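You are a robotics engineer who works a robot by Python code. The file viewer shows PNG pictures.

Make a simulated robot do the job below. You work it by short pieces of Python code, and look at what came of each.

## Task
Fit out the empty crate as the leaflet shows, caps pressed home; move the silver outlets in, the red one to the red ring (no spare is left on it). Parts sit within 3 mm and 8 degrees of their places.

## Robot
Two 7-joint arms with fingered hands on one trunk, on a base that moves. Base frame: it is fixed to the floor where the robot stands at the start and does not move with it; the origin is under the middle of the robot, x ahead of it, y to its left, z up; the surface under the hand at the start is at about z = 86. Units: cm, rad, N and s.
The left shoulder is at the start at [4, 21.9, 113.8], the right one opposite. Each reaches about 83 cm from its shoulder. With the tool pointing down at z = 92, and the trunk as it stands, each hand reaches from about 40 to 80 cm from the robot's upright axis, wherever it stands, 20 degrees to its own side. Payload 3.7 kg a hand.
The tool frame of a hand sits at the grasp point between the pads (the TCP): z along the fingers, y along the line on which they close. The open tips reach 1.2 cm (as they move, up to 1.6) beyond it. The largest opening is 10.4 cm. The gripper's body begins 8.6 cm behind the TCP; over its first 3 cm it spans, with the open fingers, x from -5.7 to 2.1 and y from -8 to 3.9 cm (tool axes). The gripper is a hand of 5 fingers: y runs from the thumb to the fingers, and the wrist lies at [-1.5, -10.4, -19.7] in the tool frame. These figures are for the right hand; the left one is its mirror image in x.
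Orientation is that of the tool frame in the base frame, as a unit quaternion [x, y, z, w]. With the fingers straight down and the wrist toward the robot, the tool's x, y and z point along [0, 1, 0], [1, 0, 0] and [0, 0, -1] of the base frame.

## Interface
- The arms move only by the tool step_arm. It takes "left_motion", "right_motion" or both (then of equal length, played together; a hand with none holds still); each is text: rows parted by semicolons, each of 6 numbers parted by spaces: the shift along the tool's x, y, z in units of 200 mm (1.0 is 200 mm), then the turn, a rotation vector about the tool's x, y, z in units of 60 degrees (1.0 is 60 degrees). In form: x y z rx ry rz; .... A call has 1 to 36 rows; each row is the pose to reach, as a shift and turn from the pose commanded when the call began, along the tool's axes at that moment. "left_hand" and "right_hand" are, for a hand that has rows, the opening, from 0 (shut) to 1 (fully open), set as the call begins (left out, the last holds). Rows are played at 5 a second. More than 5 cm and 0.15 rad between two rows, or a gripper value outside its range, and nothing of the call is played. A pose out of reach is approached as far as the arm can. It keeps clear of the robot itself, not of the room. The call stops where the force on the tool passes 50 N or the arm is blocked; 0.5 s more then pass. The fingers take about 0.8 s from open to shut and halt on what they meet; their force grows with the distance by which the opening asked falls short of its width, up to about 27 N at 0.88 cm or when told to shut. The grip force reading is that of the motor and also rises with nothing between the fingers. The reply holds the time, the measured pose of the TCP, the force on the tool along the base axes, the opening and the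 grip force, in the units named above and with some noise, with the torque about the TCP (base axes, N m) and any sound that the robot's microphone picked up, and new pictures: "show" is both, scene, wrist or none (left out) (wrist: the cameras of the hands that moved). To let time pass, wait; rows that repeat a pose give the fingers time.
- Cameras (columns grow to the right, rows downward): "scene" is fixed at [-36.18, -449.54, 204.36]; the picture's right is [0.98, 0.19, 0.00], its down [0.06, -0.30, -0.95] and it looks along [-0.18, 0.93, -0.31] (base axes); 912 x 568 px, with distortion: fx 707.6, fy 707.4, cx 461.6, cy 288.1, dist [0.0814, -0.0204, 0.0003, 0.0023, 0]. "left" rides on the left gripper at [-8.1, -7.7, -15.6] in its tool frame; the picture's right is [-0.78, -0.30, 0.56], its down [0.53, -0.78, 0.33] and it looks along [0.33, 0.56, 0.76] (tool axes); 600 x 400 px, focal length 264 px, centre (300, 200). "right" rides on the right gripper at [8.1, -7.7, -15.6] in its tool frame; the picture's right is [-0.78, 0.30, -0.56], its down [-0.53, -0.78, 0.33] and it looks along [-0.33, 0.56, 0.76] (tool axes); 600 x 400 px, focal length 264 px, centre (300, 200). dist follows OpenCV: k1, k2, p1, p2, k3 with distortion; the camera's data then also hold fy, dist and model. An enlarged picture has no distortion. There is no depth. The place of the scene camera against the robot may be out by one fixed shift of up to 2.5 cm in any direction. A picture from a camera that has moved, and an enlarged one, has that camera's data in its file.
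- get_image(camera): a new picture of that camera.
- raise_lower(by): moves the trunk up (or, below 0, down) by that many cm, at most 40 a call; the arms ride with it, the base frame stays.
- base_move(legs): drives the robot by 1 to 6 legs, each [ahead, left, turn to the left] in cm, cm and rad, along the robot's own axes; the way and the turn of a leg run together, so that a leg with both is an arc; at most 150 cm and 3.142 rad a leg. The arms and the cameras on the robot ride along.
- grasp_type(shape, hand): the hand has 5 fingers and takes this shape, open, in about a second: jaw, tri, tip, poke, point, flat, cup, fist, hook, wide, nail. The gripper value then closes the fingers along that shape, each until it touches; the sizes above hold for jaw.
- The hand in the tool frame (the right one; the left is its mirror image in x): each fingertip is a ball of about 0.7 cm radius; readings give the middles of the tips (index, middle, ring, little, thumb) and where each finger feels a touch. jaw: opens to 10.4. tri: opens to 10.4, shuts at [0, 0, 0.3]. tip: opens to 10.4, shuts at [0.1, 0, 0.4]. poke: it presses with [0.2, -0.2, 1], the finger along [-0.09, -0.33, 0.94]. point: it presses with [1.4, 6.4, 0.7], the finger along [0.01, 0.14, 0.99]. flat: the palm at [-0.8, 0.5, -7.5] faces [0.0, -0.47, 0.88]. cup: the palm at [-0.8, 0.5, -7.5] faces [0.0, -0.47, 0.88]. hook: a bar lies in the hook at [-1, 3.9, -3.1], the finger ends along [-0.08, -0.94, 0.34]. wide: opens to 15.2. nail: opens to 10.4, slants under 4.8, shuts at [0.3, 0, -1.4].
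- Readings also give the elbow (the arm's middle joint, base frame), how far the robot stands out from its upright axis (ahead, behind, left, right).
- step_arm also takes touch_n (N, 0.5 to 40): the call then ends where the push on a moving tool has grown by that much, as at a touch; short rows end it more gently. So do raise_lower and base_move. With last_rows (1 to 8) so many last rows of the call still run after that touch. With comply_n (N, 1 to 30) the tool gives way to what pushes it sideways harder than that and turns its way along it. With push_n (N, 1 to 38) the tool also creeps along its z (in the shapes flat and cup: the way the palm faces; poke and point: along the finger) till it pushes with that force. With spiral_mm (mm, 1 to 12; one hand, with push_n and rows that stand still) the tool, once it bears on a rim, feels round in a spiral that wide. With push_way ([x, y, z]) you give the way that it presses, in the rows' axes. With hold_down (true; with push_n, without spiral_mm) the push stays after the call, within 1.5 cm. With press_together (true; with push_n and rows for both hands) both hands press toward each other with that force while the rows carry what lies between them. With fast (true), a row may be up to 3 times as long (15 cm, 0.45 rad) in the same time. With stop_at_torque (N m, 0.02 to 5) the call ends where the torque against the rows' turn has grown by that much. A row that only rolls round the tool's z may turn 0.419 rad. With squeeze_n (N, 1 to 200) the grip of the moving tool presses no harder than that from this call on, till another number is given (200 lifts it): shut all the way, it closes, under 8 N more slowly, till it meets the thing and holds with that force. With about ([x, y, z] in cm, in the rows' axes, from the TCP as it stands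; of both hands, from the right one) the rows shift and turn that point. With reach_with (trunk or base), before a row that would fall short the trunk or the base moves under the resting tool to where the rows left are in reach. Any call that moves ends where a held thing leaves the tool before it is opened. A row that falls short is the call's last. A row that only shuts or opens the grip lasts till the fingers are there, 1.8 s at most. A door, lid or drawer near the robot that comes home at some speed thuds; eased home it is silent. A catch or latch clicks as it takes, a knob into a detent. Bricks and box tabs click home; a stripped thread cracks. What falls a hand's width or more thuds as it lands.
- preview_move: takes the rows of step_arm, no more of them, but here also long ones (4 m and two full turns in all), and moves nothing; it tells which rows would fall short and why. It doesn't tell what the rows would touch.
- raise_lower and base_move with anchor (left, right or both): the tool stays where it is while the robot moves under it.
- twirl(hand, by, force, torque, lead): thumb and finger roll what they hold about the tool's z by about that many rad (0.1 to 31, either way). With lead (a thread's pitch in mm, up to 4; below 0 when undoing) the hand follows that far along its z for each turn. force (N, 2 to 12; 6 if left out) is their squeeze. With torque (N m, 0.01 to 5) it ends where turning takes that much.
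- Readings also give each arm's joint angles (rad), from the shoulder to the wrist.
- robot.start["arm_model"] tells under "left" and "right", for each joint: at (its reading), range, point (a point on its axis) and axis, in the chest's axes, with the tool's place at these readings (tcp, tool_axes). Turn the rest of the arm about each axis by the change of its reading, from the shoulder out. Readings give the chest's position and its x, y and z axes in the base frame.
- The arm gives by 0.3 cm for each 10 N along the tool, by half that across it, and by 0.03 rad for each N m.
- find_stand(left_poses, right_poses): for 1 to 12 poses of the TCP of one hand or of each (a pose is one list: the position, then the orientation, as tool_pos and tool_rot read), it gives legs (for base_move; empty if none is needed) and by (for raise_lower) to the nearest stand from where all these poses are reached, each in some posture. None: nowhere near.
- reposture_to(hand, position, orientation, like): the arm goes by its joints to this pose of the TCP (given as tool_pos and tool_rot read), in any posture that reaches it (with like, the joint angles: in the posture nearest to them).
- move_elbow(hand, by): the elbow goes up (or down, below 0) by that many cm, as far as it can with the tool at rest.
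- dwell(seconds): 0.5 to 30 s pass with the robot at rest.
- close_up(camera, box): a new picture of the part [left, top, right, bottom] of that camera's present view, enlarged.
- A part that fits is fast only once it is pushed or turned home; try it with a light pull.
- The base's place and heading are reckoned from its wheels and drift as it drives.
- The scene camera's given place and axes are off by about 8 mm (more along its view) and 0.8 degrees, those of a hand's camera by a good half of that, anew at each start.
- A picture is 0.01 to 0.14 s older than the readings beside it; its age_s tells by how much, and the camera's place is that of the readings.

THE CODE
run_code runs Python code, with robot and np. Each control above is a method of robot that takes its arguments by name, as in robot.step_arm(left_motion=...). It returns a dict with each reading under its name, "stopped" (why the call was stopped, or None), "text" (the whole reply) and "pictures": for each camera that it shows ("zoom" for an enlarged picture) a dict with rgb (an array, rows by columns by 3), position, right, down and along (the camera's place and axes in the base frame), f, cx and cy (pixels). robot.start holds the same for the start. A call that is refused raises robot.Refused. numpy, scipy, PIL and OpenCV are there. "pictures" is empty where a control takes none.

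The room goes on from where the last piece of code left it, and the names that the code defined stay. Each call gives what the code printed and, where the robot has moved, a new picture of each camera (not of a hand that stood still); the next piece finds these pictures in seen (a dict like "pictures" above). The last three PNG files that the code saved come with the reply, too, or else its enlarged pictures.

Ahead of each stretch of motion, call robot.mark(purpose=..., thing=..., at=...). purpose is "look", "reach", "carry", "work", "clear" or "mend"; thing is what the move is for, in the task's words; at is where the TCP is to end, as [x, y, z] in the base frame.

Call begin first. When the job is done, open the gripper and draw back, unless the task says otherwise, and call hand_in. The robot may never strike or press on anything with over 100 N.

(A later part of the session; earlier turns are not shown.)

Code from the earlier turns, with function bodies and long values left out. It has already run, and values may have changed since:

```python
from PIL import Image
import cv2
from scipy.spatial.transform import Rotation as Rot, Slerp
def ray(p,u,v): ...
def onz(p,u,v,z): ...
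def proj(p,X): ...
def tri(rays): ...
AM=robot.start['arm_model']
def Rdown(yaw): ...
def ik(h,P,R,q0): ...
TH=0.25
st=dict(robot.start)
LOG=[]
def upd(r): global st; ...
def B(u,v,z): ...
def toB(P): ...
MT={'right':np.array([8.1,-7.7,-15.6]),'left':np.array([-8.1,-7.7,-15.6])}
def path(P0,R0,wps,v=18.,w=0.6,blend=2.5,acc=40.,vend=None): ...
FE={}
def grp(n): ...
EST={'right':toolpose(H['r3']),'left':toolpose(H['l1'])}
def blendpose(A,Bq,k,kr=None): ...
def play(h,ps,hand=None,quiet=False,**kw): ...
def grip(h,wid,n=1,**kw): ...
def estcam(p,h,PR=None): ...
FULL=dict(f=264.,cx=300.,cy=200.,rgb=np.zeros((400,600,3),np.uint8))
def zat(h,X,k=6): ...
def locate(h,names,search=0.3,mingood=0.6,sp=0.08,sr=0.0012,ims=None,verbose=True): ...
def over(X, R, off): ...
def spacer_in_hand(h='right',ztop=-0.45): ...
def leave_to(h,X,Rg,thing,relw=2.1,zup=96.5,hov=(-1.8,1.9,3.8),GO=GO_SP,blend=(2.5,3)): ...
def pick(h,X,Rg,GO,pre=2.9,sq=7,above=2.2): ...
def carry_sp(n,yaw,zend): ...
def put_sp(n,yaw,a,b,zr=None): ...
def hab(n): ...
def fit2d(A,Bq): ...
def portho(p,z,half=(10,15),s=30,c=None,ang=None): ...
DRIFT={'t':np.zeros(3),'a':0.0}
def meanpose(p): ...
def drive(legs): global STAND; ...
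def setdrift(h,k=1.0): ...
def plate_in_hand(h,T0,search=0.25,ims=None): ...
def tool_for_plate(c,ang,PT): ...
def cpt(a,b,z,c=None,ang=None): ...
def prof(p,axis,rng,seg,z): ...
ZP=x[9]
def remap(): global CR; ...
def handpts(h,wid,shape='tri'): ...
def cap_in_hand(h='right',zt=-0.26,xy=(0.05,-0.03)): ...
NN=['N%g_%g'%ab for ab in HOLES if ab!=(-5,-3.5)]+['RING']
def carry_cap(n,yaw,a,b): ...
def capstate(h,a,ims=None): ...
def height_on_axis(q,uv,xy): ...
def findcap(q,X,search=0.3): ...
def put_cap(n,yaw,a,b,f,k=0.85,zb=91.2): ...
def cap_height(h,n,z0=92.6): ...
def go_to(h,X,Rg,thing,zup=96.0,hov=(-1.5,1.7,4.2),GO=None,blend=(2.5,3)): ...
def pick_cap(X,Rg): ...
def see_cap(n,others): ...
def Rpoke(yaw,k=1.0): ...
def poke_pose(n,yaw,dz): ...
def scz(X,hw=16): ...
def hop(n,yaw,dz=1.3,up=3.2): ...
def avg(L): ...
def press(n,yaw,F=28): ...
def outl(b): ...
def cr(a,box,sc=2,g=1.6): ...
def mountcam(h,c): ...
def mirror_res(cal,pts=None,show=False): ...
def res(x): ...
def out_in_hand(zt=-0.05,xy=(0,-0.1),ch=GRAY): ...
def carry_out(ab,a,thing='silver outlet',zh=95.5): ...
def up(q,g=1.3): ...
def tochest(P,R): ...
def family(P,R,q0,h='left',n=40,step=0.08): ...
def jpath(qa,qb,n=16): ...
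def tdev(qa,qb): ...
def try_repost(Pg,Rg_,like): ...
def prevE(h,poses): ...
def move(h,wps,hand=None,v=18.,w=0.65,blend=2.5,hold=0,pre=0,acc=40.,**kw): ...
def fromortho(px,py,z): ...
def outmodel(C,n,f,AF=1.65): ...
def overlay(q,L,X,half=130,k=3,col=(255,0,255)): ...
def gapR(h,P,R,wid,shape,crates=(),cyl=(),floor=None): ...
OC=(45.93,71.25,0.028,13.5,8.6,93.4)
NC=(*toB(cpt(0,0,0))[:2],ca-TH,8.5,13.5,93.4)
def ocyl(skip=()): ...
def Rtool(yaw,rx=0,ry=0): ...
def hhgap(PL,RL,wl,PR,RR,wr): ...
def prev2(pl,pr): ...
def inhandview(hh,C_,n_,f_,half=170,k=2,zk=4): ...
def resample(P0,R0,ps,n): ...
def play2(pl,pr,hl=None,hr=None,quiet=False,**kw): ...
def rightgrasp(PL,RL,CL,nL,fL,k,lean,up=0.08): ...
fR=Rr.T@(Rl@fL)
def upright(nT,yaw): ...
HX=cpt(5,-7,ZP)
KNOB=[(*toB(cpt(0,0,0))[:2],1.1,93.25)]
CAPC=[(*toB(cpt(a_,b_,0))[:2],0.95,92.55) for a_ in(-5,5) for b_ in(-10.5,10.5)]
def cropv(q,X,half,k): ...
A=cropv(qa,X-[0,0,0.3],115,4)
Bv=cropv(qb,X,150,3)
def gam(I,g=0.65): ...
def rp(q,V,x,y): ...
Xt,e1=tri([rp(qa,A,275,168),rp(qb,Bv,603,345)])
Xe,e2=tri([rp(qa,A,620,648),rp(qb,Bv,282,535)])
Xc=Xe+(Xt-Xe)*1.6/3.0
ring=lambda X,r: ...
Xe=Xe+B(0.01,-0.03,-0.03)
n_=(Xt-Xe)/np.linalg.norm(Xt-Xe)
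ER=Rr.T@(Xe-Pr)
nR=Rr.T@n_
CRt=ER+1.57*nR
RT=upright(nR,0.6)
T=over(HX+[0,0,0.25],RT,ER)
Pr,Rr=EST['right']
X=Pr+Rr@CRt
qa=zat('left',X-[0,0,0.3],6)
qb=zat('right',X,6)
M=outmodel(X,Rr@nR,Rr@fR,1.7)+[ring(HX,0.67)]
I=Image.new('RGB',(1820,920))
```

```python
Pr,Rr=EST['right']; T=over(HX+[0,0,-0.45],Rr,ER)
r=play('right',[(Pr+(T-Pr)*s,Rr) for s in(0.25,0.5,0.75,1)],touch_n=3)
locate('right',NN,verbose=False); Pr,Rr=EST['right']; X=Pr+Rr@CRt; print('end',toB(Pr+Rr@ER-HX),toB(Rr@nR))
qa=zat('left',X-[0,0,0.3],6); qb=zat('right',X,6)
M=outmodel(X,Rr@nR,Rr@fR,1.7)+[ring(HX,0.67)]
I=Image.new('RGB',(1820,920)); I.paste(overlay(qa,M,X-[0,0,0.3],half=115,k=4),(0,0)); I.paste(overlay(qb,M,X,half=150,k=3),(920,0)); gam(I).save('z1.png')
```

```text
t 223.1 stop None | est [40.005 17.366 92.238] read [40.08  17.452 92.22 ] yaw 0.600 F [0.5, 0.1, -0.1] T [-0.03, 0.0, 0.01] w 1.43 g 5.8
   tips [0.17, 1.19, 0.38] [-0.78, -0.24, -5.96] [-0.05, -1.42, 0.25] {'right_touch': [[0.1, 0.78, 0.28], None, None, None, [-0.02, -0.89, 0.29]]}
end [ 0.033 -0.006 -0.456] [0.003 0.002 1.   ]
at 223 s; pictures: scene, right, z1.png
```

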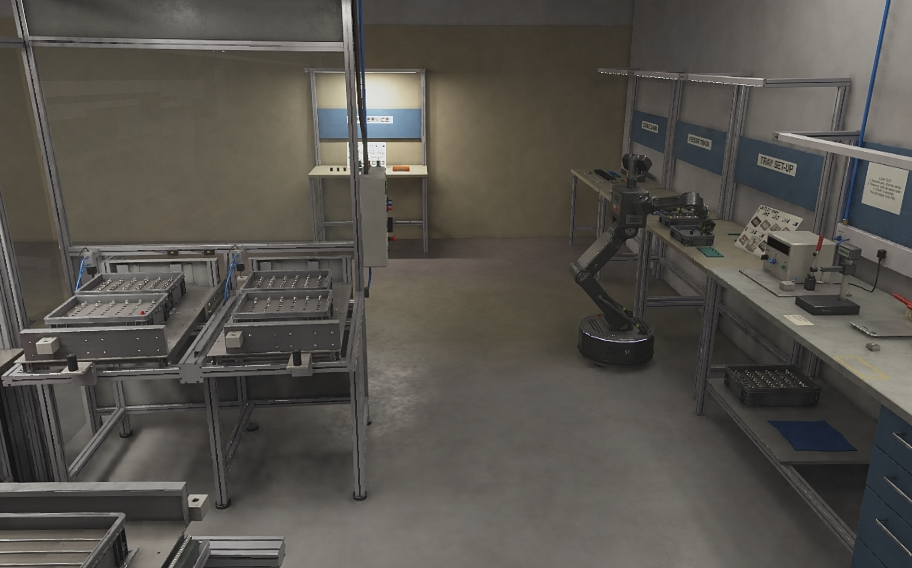

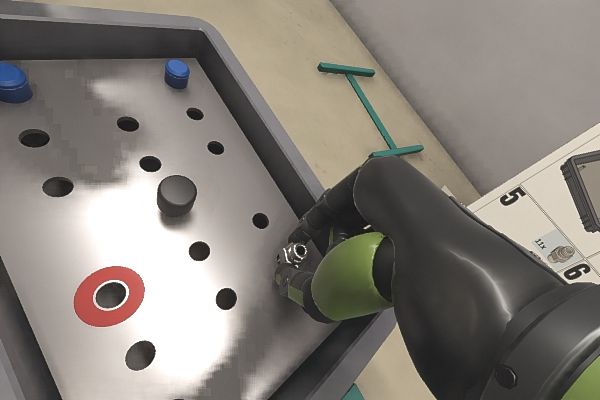

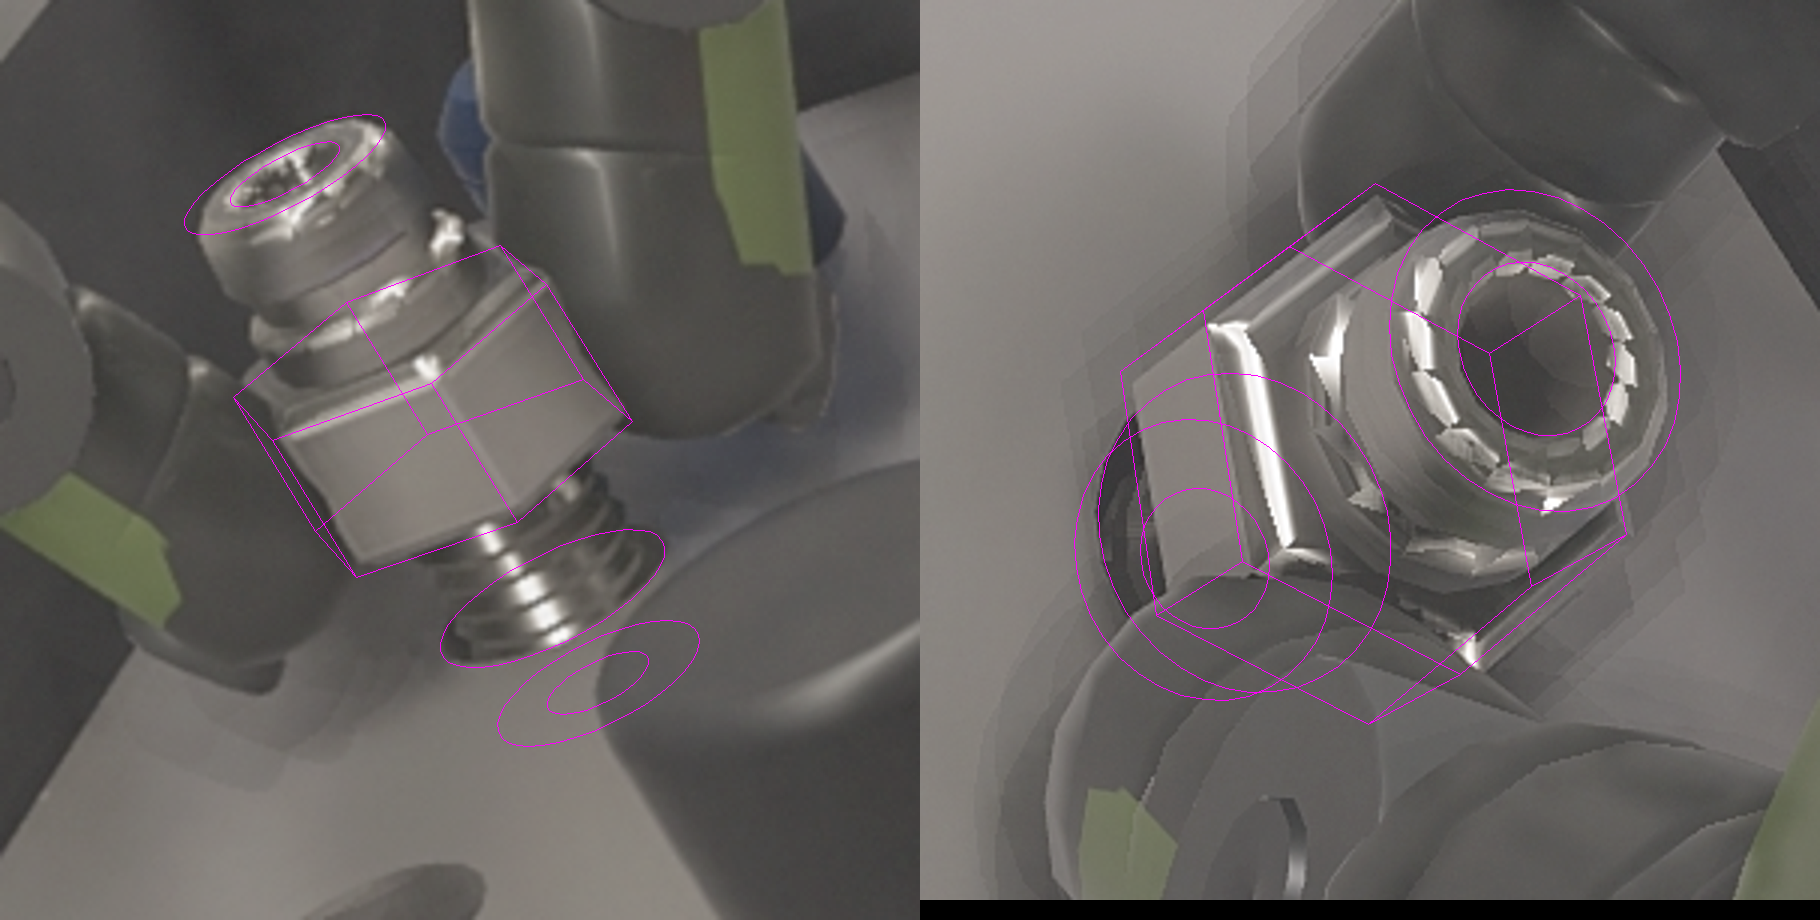

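```python
robot.mark(purpose='clear',thing='silver outlet',at=list(EST['right'][0]+[0,0,6]))
r=grip('right',2.3,n=2)
Xs=HX+[0,0,0.4]; M=outmodel(Xs,np.array([0,0,1.]),Rr@fR,1.7)
qa=zat('left',Xs,6); qb=zat('right',Xs,6)
I=Image.new('RGB',(1380,700)); I.paste(overlay(qa,M,Xs,half=115,k=3),(0,0)); I.paste(overlay(qb,M,Xs,half=170,k=2),(700,0)); gam(I).save('z1.png')
from matplotlib.path import Path as MPath
```

```text
t 224.6 stop None | est [40.035 17.361 92.238] read [40.081 17.453 92.254] yaw 0.600 F [-0.1, 1.1, -0.5] T [0.01, -0.01, -0.02] w 2.32 g 0.1
   tips [0.03, 1.85, 0.43] [-0.86, -0.36, -5.02] [-0.09, -1.91, 0.21] {'left_mean force': [-0.04, 0.17, 0.13], 'right_mean force': [0.08, -0.43, -0.16]}
Traceback (most recent call last):
  File "code122", line 7, in <module>
    from matplotlib.path import Path as MPath
ModuleNotFoundError: No module named 'matplotlib'
at 225 s; pictures: scene, right, z1.png
```

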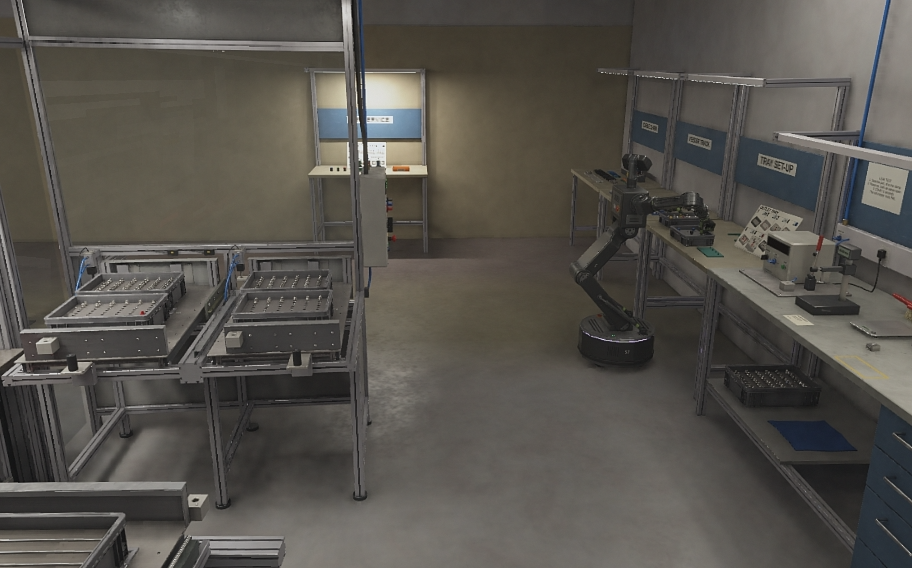

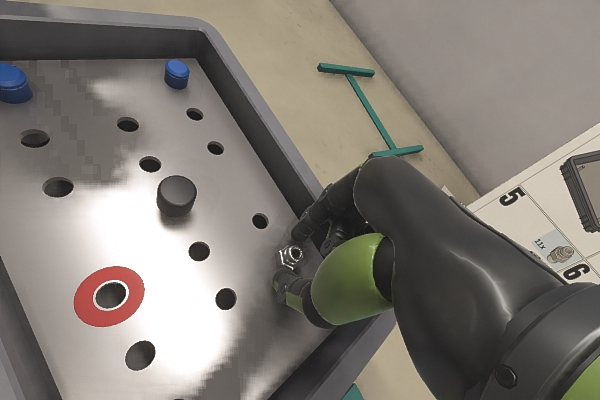

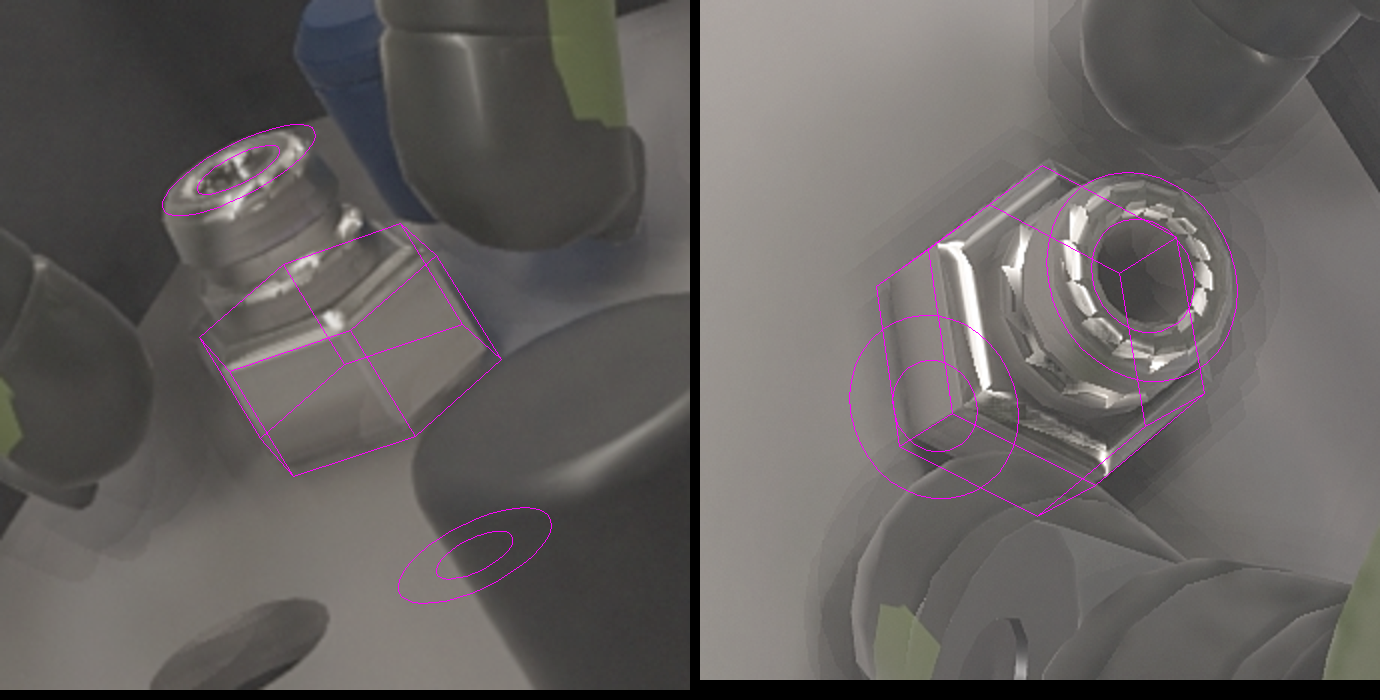

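```python
DONE=[(5,-7)]
POLY=np.array([(262,285),(282,230),(315,190),(360,152),(402,148),(435,175),(505,245),(600,292),(600,400),(385,400),(380,325),(330,340),(285,318)],np.float32)
HP_=np.array([cpt(a_,b_,z_) for a_ in(-5,0,5) for b_ in(7,3.5,-3.5,-7) for z_ in(ZP,ZP+3.3)]); CC=cpt(0,0,ZP)
res=[]
for yaw in np.arange(0.4,1.6,0.15):
  for rx in np.arange(-1.2,0.01,0.15):
    for ry in (-0.3,0,0.3,0.6):
      R=Rtool(yaw,rx,ry)
      for az in(75,90,105):
        for el,d in((30,32),(33,30),(30,35)):
            Cp=CC+B(-np.cos(np.radians(az)),-np.sin(np.radians(az)),0)*d*np.cos(np.radians(el))+[0,0,d*np.sin(np.radians(el))]
            P=Cp-R@MT['right']; c=estcam(FULL,'right',(P,R)); uv=proj(c,HP_)
            m=min(uv[:,0].min(),600-uv[:,0].max(),uv[:,1].min(),400-uv[:,1].max())
            if m<15: continue
            g=min(-cv2.pointPolygonTest(POLY,(float(a_),float(b_)),True) for a_,b_ in uv)
            if g<3: continue
            Pb=toB(P); W=toB(P+R@np.array([-1.5,-10.4,-19.7]))
            if Pb[2]<94 or Pb[1]>6 or W[2]<97: continue
            res.append((az,el,d,round(yaw,2),round(rx,2),ry,Pb.round(1),W.round(1),round(m),round(g)))
print(len(res))
for az in(75,90,105):
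    rr=[x for x in res if x[0]==az]; rr.sort(key=lambda x:-min(x[8],x[9]*2)+15*abs(x[3]-0.6)+15*abs(x[4])+15*abs(x[5]-0.2))
    for x in rr[:7]: print(x)
```

```text
35
(75, 30, 35, np.float64(0.85), np.float64(-0.45), 0.3, array([38.9,  4. , 96.1]), array([ 32.8, -13.9, 108.2]), 92, 66)
(75, 30, 35, np.float64(0.85), np.float64(-0.6), 0.3, array([40. ,  5.2, 98.4]), array([ 32.9, -13.8, 107.7]), 90, 69)
(75, 30, 35, np.float64(1.15), np.float64(-0.6), 0, array([40.5,  5.7, 99.8]), array([ 33.9, -12.9, 110.2]), 92, 70)
(75, 30, 35, np.float64(0.55), np.float64(-0.45), 0.6, array([38.2,  4.6, 96. ]), array([ 31. , -14.4, 105.3]), 81, 59)
(75, 30, 35, np.float64(1.0), np.float64(-0.45), 0.3, array([37.4,  5.6, 96.1]), array([ 34.1, -12.9, 108.2]), 106, 34)
(75, 30, 35, np.float64(0.55), np.float64(-0.6), 0.6, array([39.7,  5.4, 98.3]), array([ 31.4, -14.1, 105.1]), 68, 59)
(75, 30, 35, np.float64(1.0), np.float64(-0.3), 0.3, array([36.3,  4. , 94.1]), array([ 34.1, -12.9, 108.6]), 64, 44)
(90, 30, 35, np.float64(1.3), np.float64(-0.3), 0.3, array([41.2,  5.3, 94.1]), array([ 44. , -11.4, 108.6]), 69, 44)
(90, 30, 35, np.float64(1.0), np.float64(-0.45), 0.3, array([45.2,  4.6, 96.1]), array([ 42. , -13.9, 108.2]), 54, 103)
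(90, 30, 35, np.float64(1.15), np.float64(-0.3), 0.3, array([42.8,  4.2, 94.1]), array([ 43.1, -12.8, 108.6]), 54, 75)
(90, 30, 35, np.float64(1.0), np.float64(-0.3), 0.3, array([44.2,  2.9, 94.1]), array([ 42. , -13.9, 108.6]), 40, 108)
(90, 30, 35, np.float64(0.7), np.float64(-0.45), 0.6, array([44.5,  5.1, 96. ]), array([ 40.2, -14.7, 105.3]), 41, 91)
(90, 30, 35, np.float64(1.3), np.float64(-0.45), 0, array([46.3,  5.2, 97.7]), array([ 42.9, -12.5, 110.9]), 43, 110)
(90, 30, 35, np.float64(1.45), np.float64(-0.3), 0, array([44.3,  5. , 95.7]), array([ 43.9, -10.8, 111.5]), 32, 77)
at 225 s; pictures: none, as the robot has not moved
```

```python
c=estcam(FULL,'right',(B(32.731,-2.938,102.478),Rdown(TH+0.2577)))
print('leaflet foot',toB(onz(c,305,133,86)),toB(onz(c,525,230,86)))
for L in LOG:
    if 186<L.get('time',0)<191 or 175<L.get('time',0)<=186: print(L['time'],L['left_grip_width'],L['left_grasp_force'],L.get('left_touch'),L['left_fingertips'][0],L['left_fingertips'][4],np.round(L['left_tool_pos'],2))
print()
for L in LOG[:40]:
    if 'right_touch' in L and sum(t is not None for t in L['right_touch'])>=3: print(L['time'],L['right_grip_width'],L['right_grasp_force'],L['right_touch'],L['right_fingertips'][:2],L['right_fingertips'][4])
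GT=np.array([0,0.1,0.1])
print('sources')
for k in ['O00','O02','O10','O11','O12','O22','O30','O31','O32','O41','O21']:
    X=FE[k][0]; print(k,[(y,min(gapR('left',over(np.r_[X[:2],92.65],Rtool(y),GT),Rtool(y),2.1,'tri',[OC],ocyl((k,'O40'))).values())) for y in(-0.3,0,0.3,0.6)])
print('targets')
for ab in [(5,7),(5,3.5),(5,-3.5),(0,7),(0,3.5),(0,-3.5),(0,-7),(-5,7),(-5,3.5),(-5,-3.5),(-5,-7)]:
    X=cpt(*ab,92.65); cy=sum([outl(toB(cpt(a_,b_,0))) for a_ in(-5,0,5) for b_ in(7,3.5,-3.5,-7) if (a_,b_)!=ab],[])+CAPC+KNOB
    print(ab,[(y,min(gapR('left',over(X,Rtool(y),GT),Rtool(y),1.6,'tri',[NC],cy).values())) for y in(-0.3,0,0.2,0.4,0.6)])
```

```text
leaflet foot [61.279  2.511 86.   ] [118.378 -78.909  86.   ]
176.5 2.25 0.0 None [-0.01, 1.85, 0.39] [-0.03, -2.01, 0.33] [33.08 85.47 96.61]
177.8 2.25 0.0 None [-0.01, 1.85, 0.39] [-0.03, -2.01, 0.33] [34.44 87.69 92.64]
178.4 2.25 0.2 None [-0.01, 1.85, 0.39] [-0.03, -2.01, 0.33] [34.56 87.57 92.55]
179.7 0.67 5.2 [[-0.03, 0.64, 0.56], None, None, None, [0.14, -0.82, 0.45]] [-0.04, 1.01, 0.41] [0.02, -1.3, 0.33] [34.63 87.7  92.65]
183.6 0.52 2.8 [[0.04, 0.61, 0.55], None, None, None, [0.0, -0.73, 0.38]] [-0.09, 1.03, 0.51] [0.02, -1.3, 0.33] [31.59 47.29 98.21]
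184.9 0.52 2.7 [[0.01, 0.58, 0.47], None, None, None, [-0.02, -0.7, 0.5]] [-0.09, 1.03, 0.51] [0.02, -1.3, 0.33] [ 31.95  48.87 104.11]
188.9 0.64 3.8 [[0.03, 0.57, 0.45], None, None, None, [0.05, -0.71, 0.35]] [-0.17, 0.98, 0.38] [0.02, -1.3, 0.33] [ 17.22  70.49 103.95]
189.8 0.01 3.5 None [-0.17, 0.46, 0.38] [0.03, -0.82, 0.36] [ 17.24  69.69 103.94]

13.9 1.16 7.3 [[0.6, 0.66, 0.39], [-0.55, 0.71, 0.39], None, None, [0.1, -0.77, 0.35]] [[0.92, 1.11, 0.36], [-0.93, 1.26, 0.4]] [-0.03, -1.37, 0.32]
16.5 1.15 7.0 [[0.46, 0.52, 0.41], [-0.7, 0.67, 0.31], None, None, [0.08, -0.73, 0.27]] [[0.92, 1.11, 0.36], [-0.82, 1.29, 0.38]] [-0.03, -1.37, 0.32]
19.4 1.15 6.9 [[0.67, 0.61, 0.37], [-0.6, 0.72, 0.23], None, None, [-0.05, -0.89, 0.24]] [[0.96, 1.01, 0.37], [-0.82, 1.29, 0.38]] [-0.03, -1.37, 0.32]
25.5 1.01 4.4 [[0.52, 0.67, 0.38], [-0.69, 0.88, 0.38], None, None, [-0.05, -0.7, 0.31]] [[0.93, 1.01, 0.38], [-0.87, 1.4, 0.48]] [-0.04, -1.34, 0.27]
28.5 1.01 5.2 [[0.41, 0.54, 0.35], [-0.79, 0.87, 0.42], None, None, [-0.17, -0.76, 0.32]] [[0.85, 1.01, 0.26], [-0.89, 1.33, 0.37]] [-0.04, -1.34, 0.27]
30.5 1.01 4.4 [[0.44, 0.61, 0.43], [-0.82, 0.88, 0.42], None, None, [-0.21, -0.78, 0.32]] [[0.85, 1.01, 0.26], [-0.89, 1.33, 0.37]] [-0.04, -1.34, 0.27]
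37.5 1.06 4.3 [[0.66, 0.86, 0.41], [-0.62, 0.82, 0.42], None, None, [-0.04, -0.67, 0.31]] [[0.87, 1.23, 0.41], [-0.83, 1.27, 0.4]] [-0.01, -1.32, 0.32]
42.5 0.9 7.3 [[0.58, 0.79, 0.35], [-0.65, 0.8, 0.4], None, None, [-0.02, -0.65, 0.32]] [[0.87, 1.22, 0.42], [-0.91, 1.23, 0.4]] [-0.01, -1.32, 0.32]
45.4 0.89 6.9 [[0.6, 0.75, 0.44], [-0.68, 0.77, 0.39], None, None, [-0.05, -0.74, 0.24]] [[0.87, 1.22, 0.42], [-0.92, 1.26, 0.45]] [0.01, -1.16, 0.31]
53.8 0.97 5.1 [[0.61, 0.57, 0.48], [-0.44, 0.59, 0.4], None, None, [-0.11, -0.98, 0.32]] [[0.87, 1.11, 0.34], [-0.89, 1.0, 0.34]] [0.02, -1.54, 0.28]
58.8 0.92 5.3 [[0.6, 0.71, 0.37], [-0.62, 0.57, 0.38], None, None, [-0.11, -0.87, 0.3]] [[0.87, 1.11, 0.34], [-0.92, 1.03, 0.5]] [0.1, -1.51, 0.28]
61.2 0.93 4.6 [[0.68, 0.71, 0.47], [-0.61, 0.6, 0.41], None, None, [-0.06, -0.86, 0.32]] [[0.87, 1.11, 0.34], [-0.91, 0.99, 0.43]] [0.1, -1.51, 0.28]
70.3 1.53 15.9 [[0.62, 0.99, 0.37], [-0.56, 1.08, 0.32], None, None, [-0.02, -0.95, 0.28]] [[0.9, 1.33, 0.39], [-0.87, 1.35, 0.25]] [0.03, -1.39, 0.25]
72.4 1.3 22.0 [[0.57, 0.98, 0.4], [-0.59, 1.12, 0.42], None, None, [-0.01, -0.88, 0.28]] [[0.89, 1.31, 0.42], [-0.9, 1.37, 0.48]] [0.03, -1.39, 0.25]
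74.3 1.29 21.7 [[0.57, 0.99, 0.39], [-0.55, 1.05, 0.39], None, None, [0.0, -0.97, 0.33]] [[0.89, 1.31, 0.42], [-0.9, 1.37, 0.48]] [0.03, -1.39, 0.25]
77.3 1.38 22.3 [[0.62, 0.99, 0.47], [-0.58, 1.13, 0.53], None, None, [0.03, -0.91, 0.26]] [[0.68, 1.25, 0.46], [-0.95, 1.45, 0.23]] [0.03, -1.39, 0.25]
78.7 1.38 21.5 [[0.58, 1.03, 0.38], [-0.62, 1.1, 0.52], None, None, [0.1, -0.84, 0.32]] [[0.68, 1.25, 0.46], [-0.95, 1.45, 0.23]] [0.03, -1.39, 0.25]
81.3 1.18 21.5 [[0.77, 1.07, 0.73], [-0.66, 1.37, 0.93], None, None, [0.06, -0.72, 0.11]] [[0.94, 1.02, 0.35], [-1.0, 1.49, 0.48]] [-0.01, -0.87, 0.1]
sources
O00 [(-0.3, 0.22), (0, 0.44), (0.3, 0.75), (0.6, 0.37)]
O02 [(-0.3, 0.22), (0, 0.44), (0.3, 0.75), (0.6, 0.87)]
O10 [(-0.3, 0.23), (0, 0.45), (0.3, 0.76), (0.6, 0.38)]
O11 [(-0.3, 0.22), (0, 0.43), (0.3, 0.75), (0.6, 0.87)]
O12 [(-0.3, 0.23), (0, 0.44), (0.3, 0.76), (0.6, 0.88)]
O22 [(-0.3, 0.21), (0, 0.43), (0.3, 0.74), (0.6, 0.86)]
O30 [(-0.3, 1.18), (0, 0.96), (0.3, 1.11), (0.6, 0.38)]
O31 [(-0.3, 0.24), (0, 0.44), (0.3, 0.77), (0.6, 0.88)]
O32 [(-0.3, 0.24), (0, 0.44), (0.3, 0.78), (0.6, 0.89)]
O41 [(-0.3, 0.39), (0, 0.47), (0.3, 0.81), (0.6, 1.04)]
O21 [(-0.3, 0.21), (0, 0.44), (0.3, 0.74), (0.6, 0.86)]
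targets
(5, 7) [(-0.3, -0.27), (0, -0.19), (0.2, -0.01), (0.4, 0.21), (0.6, 0.28)]
(5, 3.5) [(-0.3, -0.27), (0, -0.19), (0.2, -0.01), (0.4, 0.21), (0.6, 0.28)]
(5, -3.5) [(-0.3, -0.27), (0, -0.19), (0.2, -0.01), (0.4, 0.21), (0.6, 0.28)]
(0, 7) [(-0.3, 0.79), (0, 1.06), (0.2, 1.37), (0.4, 1.32), (0.6, 1.41)]
(0, 3.5) [(-0.3, 0.68), (0, 1.06), (0.2, 1.14), (0.4, 0.88), (0.6, 0.66)]
(0, -3.5) [(-0.3, 0.79), (0, 1.06), (0.2, 0.83), (0.4, 0.55), (0.6, 0.18)]
(0, -7) [(-0.3, 0.79), (0, 1.06), (0.2, 1.14), (0.4, 0.88), (0.6, 0.66)]
(-5, 7) [(-0.3, 0.63), (0, 0.54), (0.2, 0.58), (0.4, 0.7), (0.6, 0.36)]
(-5, 3.5) [(-0.3, 0.63), (0, 0.54), (0.2, 0.58), (0.4, 0.7), (0.6, 0.66)]
(-5, -3.5) [(-0.3, 0.63), (0, 0.54), (0.2, 0.58), (0.4, 0.7), (0.6, 0.9)]
(-5, -7) [(-0.3, 0.63), (0, 0.54), (0.2, 0.58), (0.4, 0.7), (0.6, 0.66)]
at 225 s; pictures: none, as the robot has not moved
```

```python
RX=-0.06; GT=np.array([0,0.08,0.10]); ZT=92.65
def srcpose(k,ys): 
    R=Rtool(ys,RX); X=np.r_[FE[k][0][:2],ZT]; return over(X,R,GT),over(X,R,[1.3,1.6,3.9]),R
RW=Rtool(0.92,-0.45,0.3); PW=B(42,3.5,97.0)
c=estcam(FULL,'right',(PW,RW)); print(toB(c['position']),proj(c,HP_).min(0),proj(c,HP_).max(0))
SK='O02'; G,HV,RG=srcpose(SK,0.4)
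robot.mark(purpose='reach',thing='silver outlet',at=list(G))
r=upd(robot.grasp_type(shape='tri',hand='left')); print(r['stopped'],r['left_grip_width'])
Pr,Rr=EST['right']
pr=path(Pr,Rr,[(Pr+[0,0,5.5],Rr),(PW+[0,0,1.0],blendpose((Pr,Rr),(PW,RW),0.9)[1]),(PW,RW)],v=12,w=0.4,blend=(2.5,1),acc=20)
pl=path(*EST['left'],[(B(40,52,101.5),Rtool(-0.3,-0.3)),(HV+[0,0,2.5],blendpose((G,Rtool(-0.3,-0.3)),(G,RG),0.95)[1]),(HV,RG)],v=18,w=0.65,blend=(10,2.5),acc=30)
print(len(pl),len(pr))
r=play2(pl,pr,hl=2.1/10.4)
print(r['left_joint angles'],r['right_joint angles'])
GONE=['O40']
def olist(): return [k for k in FE if k[0]=='O' and k not in GONE]
locate('left',olist()); NN=[n for n in NN if n!='N5_-7']; locate('right',NN)
```

```text
[ 30.947  -5.908 109.596] [89.934 92.771] [211.672 195.378]
None 9.52
22 15
Traceback (most recent call last):
  File "code125", line 14, in <module>
    r=play2(pl,pr,hl=2.1/10.4)
  File "code110", line 7, in play2
    if not t_.startswith('every'): raise RuntimeError(t_)
                                   ^^^^^^^^^^^^^^^^^^^^^^
RuntimeError: right hand would fall short: row 7, 8, 9, 10, 11, 12, 13, 14, 15, 16, 17, 18, 19, 20, 21, 22 (row 7: joint 7 at its end (1 is at the shoulder); short by 1.4 cm and 0.052 rad; another posture of the arm reaches the last pose; with reach_with the robot looks for a place from which the rows are in reach)
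at 226 s; pictures: scene, left
```

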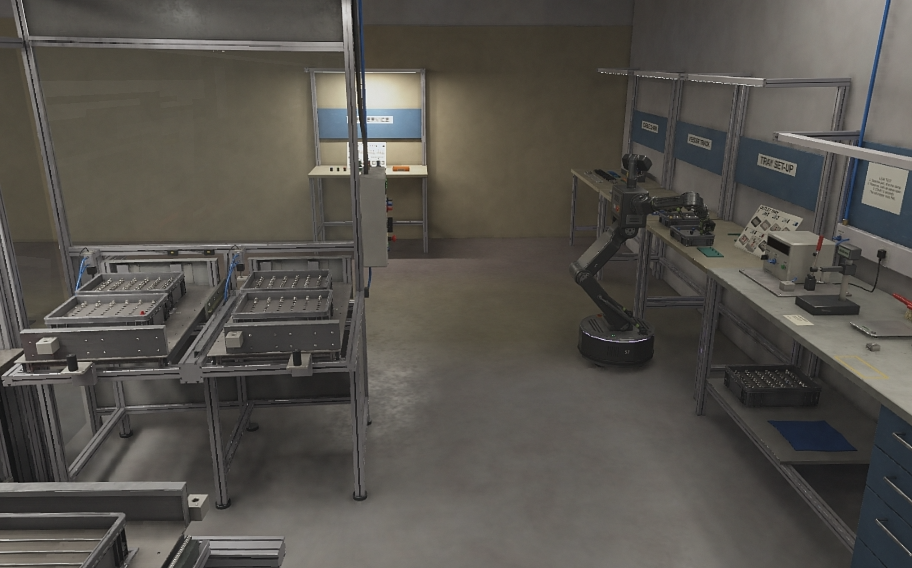

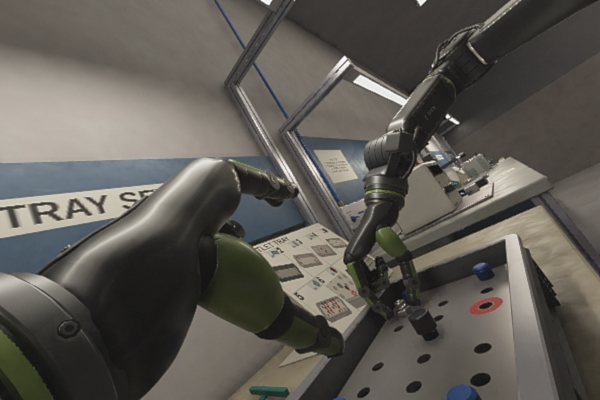

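```python
print(st['right_joint angles'])
for yaw,rx,ry in[(0.55,-0.45,0.6),(0.45,-0.45,0.7),(0.35,-0.45,0.8),(0.3,-0.3,0.7),(0.2,-0.45,0.9)]:
  for az in(75,84):
    R=Rtool(yaw,rx,ry); el,d=31,35
    Cp=CC+B(-np.cos(np.radians(az)),-np.sin(np.radians(az)),0)*d*np.cos(np.radians(el))+[0,0,d*np.sin(np.radians(el))]
    P=Cp-R@MT['right']; c=estcam(FULL,'right',(P,R)); uv=proj(c,HP_); g=min(-cv2.pointPolygonTest(POLY,(float(a_),float(b_)),True) for a_,b_ in uv)
    S=handpts('right',2.3,'tip'); Xs_=P+S[:,:3]@R.T
    print(yaw,rx,ry,az,toB(P).round(1),'wrist',toB(P+R@[-1.5,-10.4,-19.7]).round(1),uv.min(0).round(),uv.max(0).round(),round(g),'low %.1f'%(Xs_[:,2]-S[:,3]).min(),prevE('right',[(Pr+[0,0,5.5],Rr),(P,R)])[:90])
```

```text
[1.974, 0.843, -2.178, 1.969, -1.777, 0.525, -2.438]
0.55 -0.45 0.6 75 [38.3  4.9 96.5] wrist [ 31.1 -14.1 105.9] [ 82. 152.] [225. 257.] 56 low 94.8 right hand would fall short: row 2 (row 2: joint 7 at its end (1 is at the shoulder); shor
0.55 -0.45 0.6 84 [42.9  4.  96.5] wrist [ 35.7 -14.9 105.9] [ 25. 154.] [180. 274.] 95 low 94.8 right hand would fall short: row 2 (row 2: joint 7 at its end (1 is at the shoulder); shor
0.45 -0.45 0.7 75 [38.3  5.2 96.8] wrist [ 30.4 -14.  105. ] [ 76. 171.] [225. 281.] 52 low 95.1 right hand would fall short: row 2 (row 2: joint 7 at its end (1 is at the shoulder); shor
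0.45 -0.45 0.7 84 [43.   4.3 96.8] wrist [ 35.  -14.9 105. ] [ 18. 177.] [181. 305.] 88 low 95.1 right hand would fall short: row 2 (row 2: joint 7 at its end (1 is at the shoulder); shor
0.35 -0.45 0.8 75 [38.5  5.5 97.2] wrist [ 29.7 -13.8 104.1] [ 71. 192.] [225. 308.] 46 low 95.5 right hand would fall short: row 2 (row 2: joint 7 at its end (1 is at the shoulder); shor
0.35 -0.45 0.8 84 [43.1  4.7 97.2] wrist [ 34.3 -14.7 104.1] [ 13. 202.] [182. 340.] 81 low 95.5 right hand would fall short: row 2 (row 2: joint 7 at its end (1 is at the shoulder); shor
0.3 -0.3 0.7 75 [37.8  2.8 94.8] wrist [ 28.4 -14.6 105.2] [ 23. 146.] [199. 265.] 85 low 93.3 right hand would fall short: row 2 (row 2: joint 7 at its end (1 is at the shoulder); shor
0.3 -0.3 0.7 84 [42.4  2.  94.8] wrist [ 33.  -15.4 105.2] [-44. 157.] [156. 300.] 120 low 93.3 right hand would fall short: row 2 (row 2: joint 7 at its end (1 is at the shoulder); shor
0.2 -0.45 0.9 75 [39.2  5.3 97.8] wrist [ 28.6 -13.6 103.2] [ 47. 220.] [215. 346.] 48 low 96.1 right hand would fall short: row 2 (row 2: joint 7 at its end (1 is at the shoulder); shor
0.2 -0.45 0.9 84 [43.9  4.4 97.8] wrist [ 33.2 -14.5 103.2] [-17. 236.] [172. 393.] 91 low 96.1 right hand would fall short: row 2 (row 2: joint 7 at its end (1 is at the shoulder); shor
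at 232 s; pictures: scene
```

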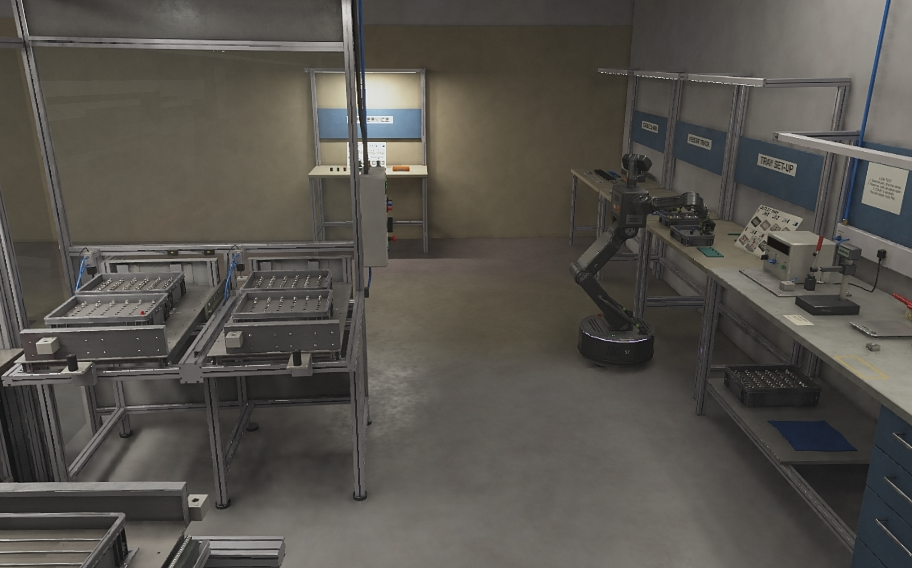

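```python
res=[]
for yaw in np.arange(0.4,1.3,0.15):
  for rx in (-0.3,-0.15,0,0.15):
    for ry in (-0.15,0,0.15,0.3,0.45):
      R=Rtool(yaw,rx,ry)
      for az in(75,85):
        for el,d in((33,35),(37,34),(40,33)):
            Cp=CC+B(-np.cos(np.radians(az)),-np.sin(np.radians(az)),0)*d*np.cos(np.radians(el))+[0,0,d*np.sin(np.radians(el))]
            P=Cp-R@MT['right']; c=estcam(FULL,'right',(P,R)); uv=proj(c,HP_)
            m=min(uv[:,0].min(),600-uv[:,0].max(),uv[:,1].min(),400-uv[:,1].max())
            if m<15: continue
            g=min(-cv2.pointPolygonTest(POLY,(float(a_),float(b_)),True) for a_,b_ in uv)
            Pb=toB(P)
            if g<3 or Pb[2]<92.5 or Pb[1]>5.5: continue
            res.append((el,az,round(yaw,2),rx,ry,Pb.round(1),round(m),round(g),P,R))
print(len(res)); res.sort(key=lambda x:(x[0],-x[1],x[2]-x[3]+x[4]))
ok=[]; cnt={}
for x in res:
    k=(x[0],x[1]); cnt[k]=cnt.get(k,0)+1
    if cnt[k]>7: continue
    t_=prevE('right',[(Pr+[0,0,5.5],Rr),(x[8],x[9])])
    if t_.startswith('every'): ok.append(x); print(x[:8])
```

```text
79
at 248 s; pictures: scene
```

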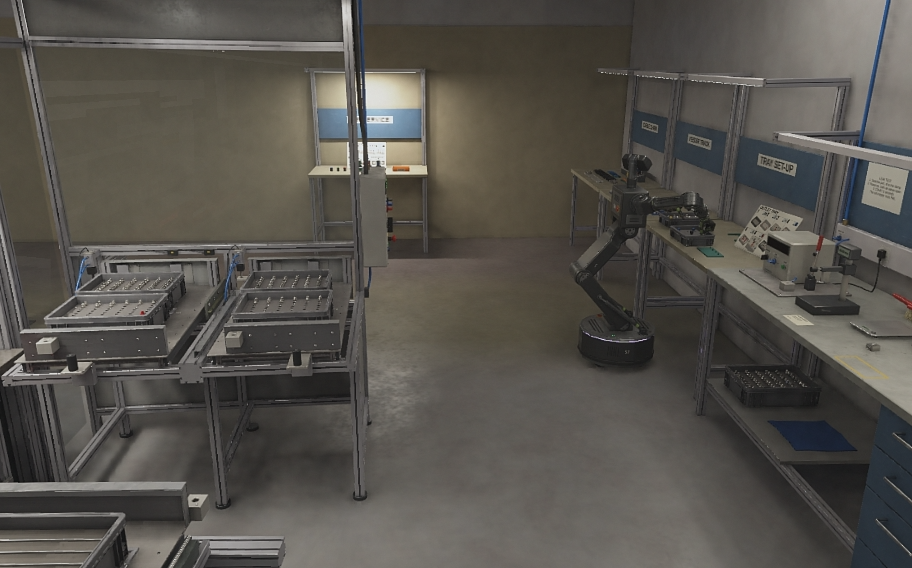

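```python
qr=np.array(st['right_joint angles']); Cch=np.array(st['chest axes']).T; c0=np.array(st['chest position'])
def undrift(P,R):
    Rz=Rot.from_euler('z',-DRIFT['a']).as_matrix(); return Rz@(P-DRIFT['t']),Rz@R
def track(hh,q,poses):
    out=[]
    for P,R in poses:
        q,e=ik(hh,*tochest(*undrift(P,R)),q); out.append((q.copy(),e))
    return out
rgR=np.array(AM['right']['range'])
for name,(P_,R_) in {'A':(PW,RW),'B':(B(38.3,4.9,96.5),Rtool(0.55,-0.45,0.6)),'C':(B(40,3,98),Rtool(0.75,-0.15,0.15)),'D':(B(38,3,97),Rtool(0.6,-0.1,0.2))}.items():
    ps=path(Pr,Rr,[(Pr+[0,0,5.5],Rr),(P_,R_)],v=12,w=0.4)
    o=track('right',qr,ps); c=estcam(FULL,'right',(P_,R_)); uv=proj(c,HP_); d=toB(c['position']-CC)
    print(name,'cam',d.round(1),'el',np.degrees(np.arctan2(d[2],np.hypot(*d[:2]))).round(),uv.min(0).round(),uv.max(0).round())
    for q,e in o[3::4]+[o[-1]]: print('   ',q.round(2),round(e,2))
    q2=o[-1][0].copy(); q2[4]+=np.pi; q2[5]*=-1; q2[6]+=np.pi; print('  flip',ik('right',*tochest(*undrift(P_,R_)),q2))
```

```text
A cam [ -3.9 -30.3  18.7] el 31.0 [90. 93.] [212. 195.]
    [ 2.03  0.96 -2.09  1.95 -1.46  0.58 -2.79] 0.0
    [ 1.27  1.18 -1.22  1.96 -1.57  0.77 -3.  ] 3.85
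    [ 2.05  1.28 -2.24  2.04 -1.57  0.27 -3.  ] 9.21
    [ 2.24  1.24 -2.5   2.04 -1.57  0.14 -3.  ] 9.56
  flip (array([ 1.679,  1.199, -1.866,  1.507,  2.777, -0.869, -1.15 ]), np.float64(0.0006998216537482047))
B cam [ -7.5 -28.9  18.4] el 32.0 [ 82. 152.] [225. 257.]
    [ 2.04  0.97 -2.11  1.98 -1.51  0.56 -2.69] 0.0
    [ 0.7   1.08 -0.56  1.97 -1.57  0.94 -3.  ] 1.26
    [ 0.31  0.94 -0.04  1.98 -1.57  1.07 -3.  ] 5.08
    [ 0.3   0.92 -0.01  1.98 -1.57  1.09 -3.  ] 5.33
  flip (array([ 0.313,  0.808,  0.058,  1.758,  1.796, -1.223, -0.295]), np.float64(0.00014557298731793317))
C cam [ -5.8 -23.9  22.7] el 43.0 [44. 21.] [209. 169.]
    [ 2.07  0.94 -2.11  1.96 -1.51  0.63 -2.71] 0.0
    [ 1.36  1.19 -1.24  1.95 -1.57  0.96 -3.  ] 1.93
    [ 1.46  1.28 -1.36  1.97 -1.57  0.91 -3.  ] 4.09
  flip (array([ 1.395,  1.264, -1.296,  1.797,  1.885, -0.946, -0.276]), np.float64(0.00018678367509013943))
D cam [ -6.9 -22.5  22.4] el 44.0 [18. 26.] [212. 179.]
    [ 2.08  0.97 -2.12  1.98 -1.52  0.63 -2.69] 0.0
    [ 1.07  1.23 -0.92  1.96 -1.57  1.05 -3.  ] 0.64
    [ 1.    1.26 -0.84  1.97 -1.57  1.06 -3.  ] 1.5
  flip (array([ 0.98 ,  1.261, -0.823,  1.91 ,  1.667, -1.051,  0.001]), np.float64(5.551133393576895e-05))
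at 248 s; pictures: none, as the robot has not moved
```

```python
res=[]
for yaw in np.arange(-0.4,0.61,0.15):
  for rx in (-0.6,-0.45,-0.3,-0.15,0,0.15):
    for ry in (0,0.2,0.4,0.6,0.8):
      R=Rtool(yaw,rx,ry)
      for az in(45,55,65,75):
        for el,d in((30,34),(35,33),(40,32),(45,32)):
            Cp=CC+B(-np.cos(np.radians(az)),-np.sin(np.radians(az)),0)*d*np.cos(np.radians(el))+[0,0,d*np.sin(np.radians(el))]
            P=Cp-R@MT['right']; Pb=toB(P)
            if Pb[2]<92.5 or Pb[1]>6.5: continue
            c=estcam(FULL,'right',(P,R)); uv=proj(c,HP_)
            m=min(uv[:,0].min(),600-uv[:,0].max(),uv[:,1].min(),400-uv[:,1].max())
            if m<8: continue
            g=min(-cv2.pointPolygonTest(POLY,(float(a_),float(b_)),True) for a_,b_ in uv)
            if g<3: continue
            res.append((el,az,round(yaw,2),rx,ry,Pb.round(1),round(m),round(g),P,R))
print(len(res)); best={}
for x in res:
    q,e=ik('right',*tochest(*undrift(x[8],x[9])),np.array([1.4,0.95,-1.4,1.98,-1.5,0.9,-2.7]))
    if e<0.02 and q[6]>-2.93:
        k=x[:2]
        if k not in best or q[6]>best[k][1][6]: best[k]=(x,q)
for k in sorted(best): print(best[k][0][:8],best[k][1].round(2))
```

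```text
143
(30, 45, np.float64(0.05), -0.3, 0.6, array([26.4,  6.4, 93.5]), 70, 70) [ 1.75  1.84 -2.13  2.49 -2.27  0.3  -2.1 ]
(30, 55, np.float64(0.05), -0.3, 0.8, array([29.9,  6.5, 94.2]), 78, 49) [ 0.54  1.71 -1.05  2.29 -2.15 -0.1  -2.  ]
(35, 45, np.float64(0.35), -0.6, 0.2, array([ 32.3,   6.2, 100.2]), 11, 74) [ 1.63  1.71 -1.79  2.46 -2.53  0.32 -2.09]
(35, 55, np.float64(-0.25), 0, 0.8, array([28.1,  5.8, 93.1]), 11, 93) [ 1.58  1.75 -1.94  2.46 -2.34  0.42 -1.53]
(35, 65, np.float64(0.05), 0, 0.8, array([30.8,  5.9, 93.1]), 55, 78) [ 1.26  1.61 -1.57  2.19 -1.28  0.39 -2.65]
(40, 45, np.float64(0.35), -0.15, 0.2, array([28.7,  6. , 95.9]), 38, 75) [ 1.39  1.59 -1.42  2.44 -1.89  0.78 -2.46]
(40, 55, np.float64(-0.1), 0.15, 0.6, array([25.9,  6. , 93. ]), 12, 107) [ 1.34  1.68 -1.53  2.44 -1.83  0.71 -1.95]
(40, 65, np.float64(-0.25), 0.15, 0.8, array([30.8,  6.3, 93.8]), 15, 83) [ 1.31  1.62 -1.56  2.34 -1.97  0.53 -1.66]
(40, 75, np.float64(-0.1), 0.15, 0.8, array([34.1,  5.8, 93.8]), 11, 84) [ 1.29  1.51 -1.49  2.13 -1.54  0.55 -2.17]
(45, 45, np.float64(0.2), -0.15, 0.2, array([29.7,  5.7, 97.9]), 12, 92) [ 1.43  1.55 -1.36  2.46 -1.97  0.92 -2.22]
(45, 55, np.float64(0.2), 0, 0.4, array([29.6,  6.1, 96. ]), 46, 83) [ 1.4   1.53 -1.4   2.31 -1.68  0.84 -2.38]
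(45, 65, np.float64(0.05), 0, 0.6, array([32.8,  6.4, 96. ]), 20, 73) [ 1.35  1.51 -1.43  2.22 -1.65  0.67 -2.26]
(45, 75, np.float64(0.2), 0.15, 0.6, array([33.4,  5.7, 95.1]), 35, 84) [ 1.36  1.4  -1.4   2.02 -1.34  0.86 -2.58]
at 248 s; pictures: none, as the robot has not moved
```

```python
RW=Rtool(0.05,0,0.8); PW=B(32,4.0,94.5)
c=estcam(FULL,'right',(PW,RW)); print(toB(c['position']),proj(c,HP_).min(0),proj(c,HP_).max(0))
pr=path(Pr,Rr,[(Pr+[0,0,5.5],Rr),(PW+B(0.5,1.0,3.0),blendpose((Pr,Rr),(PW,RW),0.92)[1]),(PW,RW)],v=12,w=0.45,blend=(2.5,2.5),acc=20)
print(len(pl),len(pr))
robot.mark(purpose='reach',thing='silver outlet',at=list(G))
r=play2(pl,pr,hl=2.1/10.4)
print(r['left_joint angles'],r['right_joint angles'])
GONE=['O40']
def olist(): return [k for k in FE if k[0]=='O' and k not in GONE]
locate('left',olist()); NN=[n for n in NN if n!='N5_-7']; locate('right',NN); print('want',toB(HV))
```

```text
[ 25.002  -2.037 111.35 ] [ 46.648 144.821] [219.242 256.907]
22 18
t 255.5 stop None | est [35.858 64.04  96.418] read [35.825 63.989 96.39 ] yaw 0.399 F [-0.6, -1.0, 0.4] T [0.0, 0.04, 0.01] w 2.14 g 0.1
   tips [-0.79, 1.67, 0.36] [0.92, 1.87, 0.34] [0.02, -1.83, 0.31] {}
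t 255.5 stop None | est [32.035  3.954 94.518] read [32.071  3.907 94.535] yaw 0.052 F [0.6, 0.1, 0.6] T [0.0, 0.01, -0.04] w 2.32 g 0.0
   tips [0.03, 1.85, 0.43] [-0.91, -0.42, -4.67] [-0.09, -1.91, 0.21] {}
[2.112, 1.321, -2.115, 2.229, 0.967, -1.299, 1.395] [1.972, 1.623, -2.199, 2.11, -1.154, 0.49, -2.773]
locate ['O02', 'O12', 'O22', 'O30', 'O31', 'O32', 'O41', 'O42'] corr [-0.049 -0.074 -0.051] [-1.341  0.486 -0.037] res mm [-0.03 -0.04 -0.04  0.03 -0.07 -0.08 -0.01  0.18  0.04  0.09  0.08 -0.03  0.05 -0.08  0.01 -0.05] -> [35.81  63.966 96.367]
locate ['N-5_7', 'N-5_3.5', 'N-5_-7', 'N0_7', 'N0_3.5', 'N0_-3.5', 'N0_-7', 'N5_7', 'N5_3.5', 'N5_-3.5', 'RING'] corr [-0.212 -0.123 -0.052] [ 0.409 -0.336 -1.209] res mm [ 0.02 -0.   -0.01  0.01 -0.03  0.06 -0.   -0.02  0.04 -0.04 -0.01  0.03 -0.02  0.04  0.02 -0.07 -0.01 -0.03  0.    0.    0.    0.06] -> [31.823  3.83  94.466]
want [35.892 64.092 96.447]
at 255 s; pictures: scene, right, left, 1521_zoom.png, 1522_zoom.png, 1523_zoom.png
```

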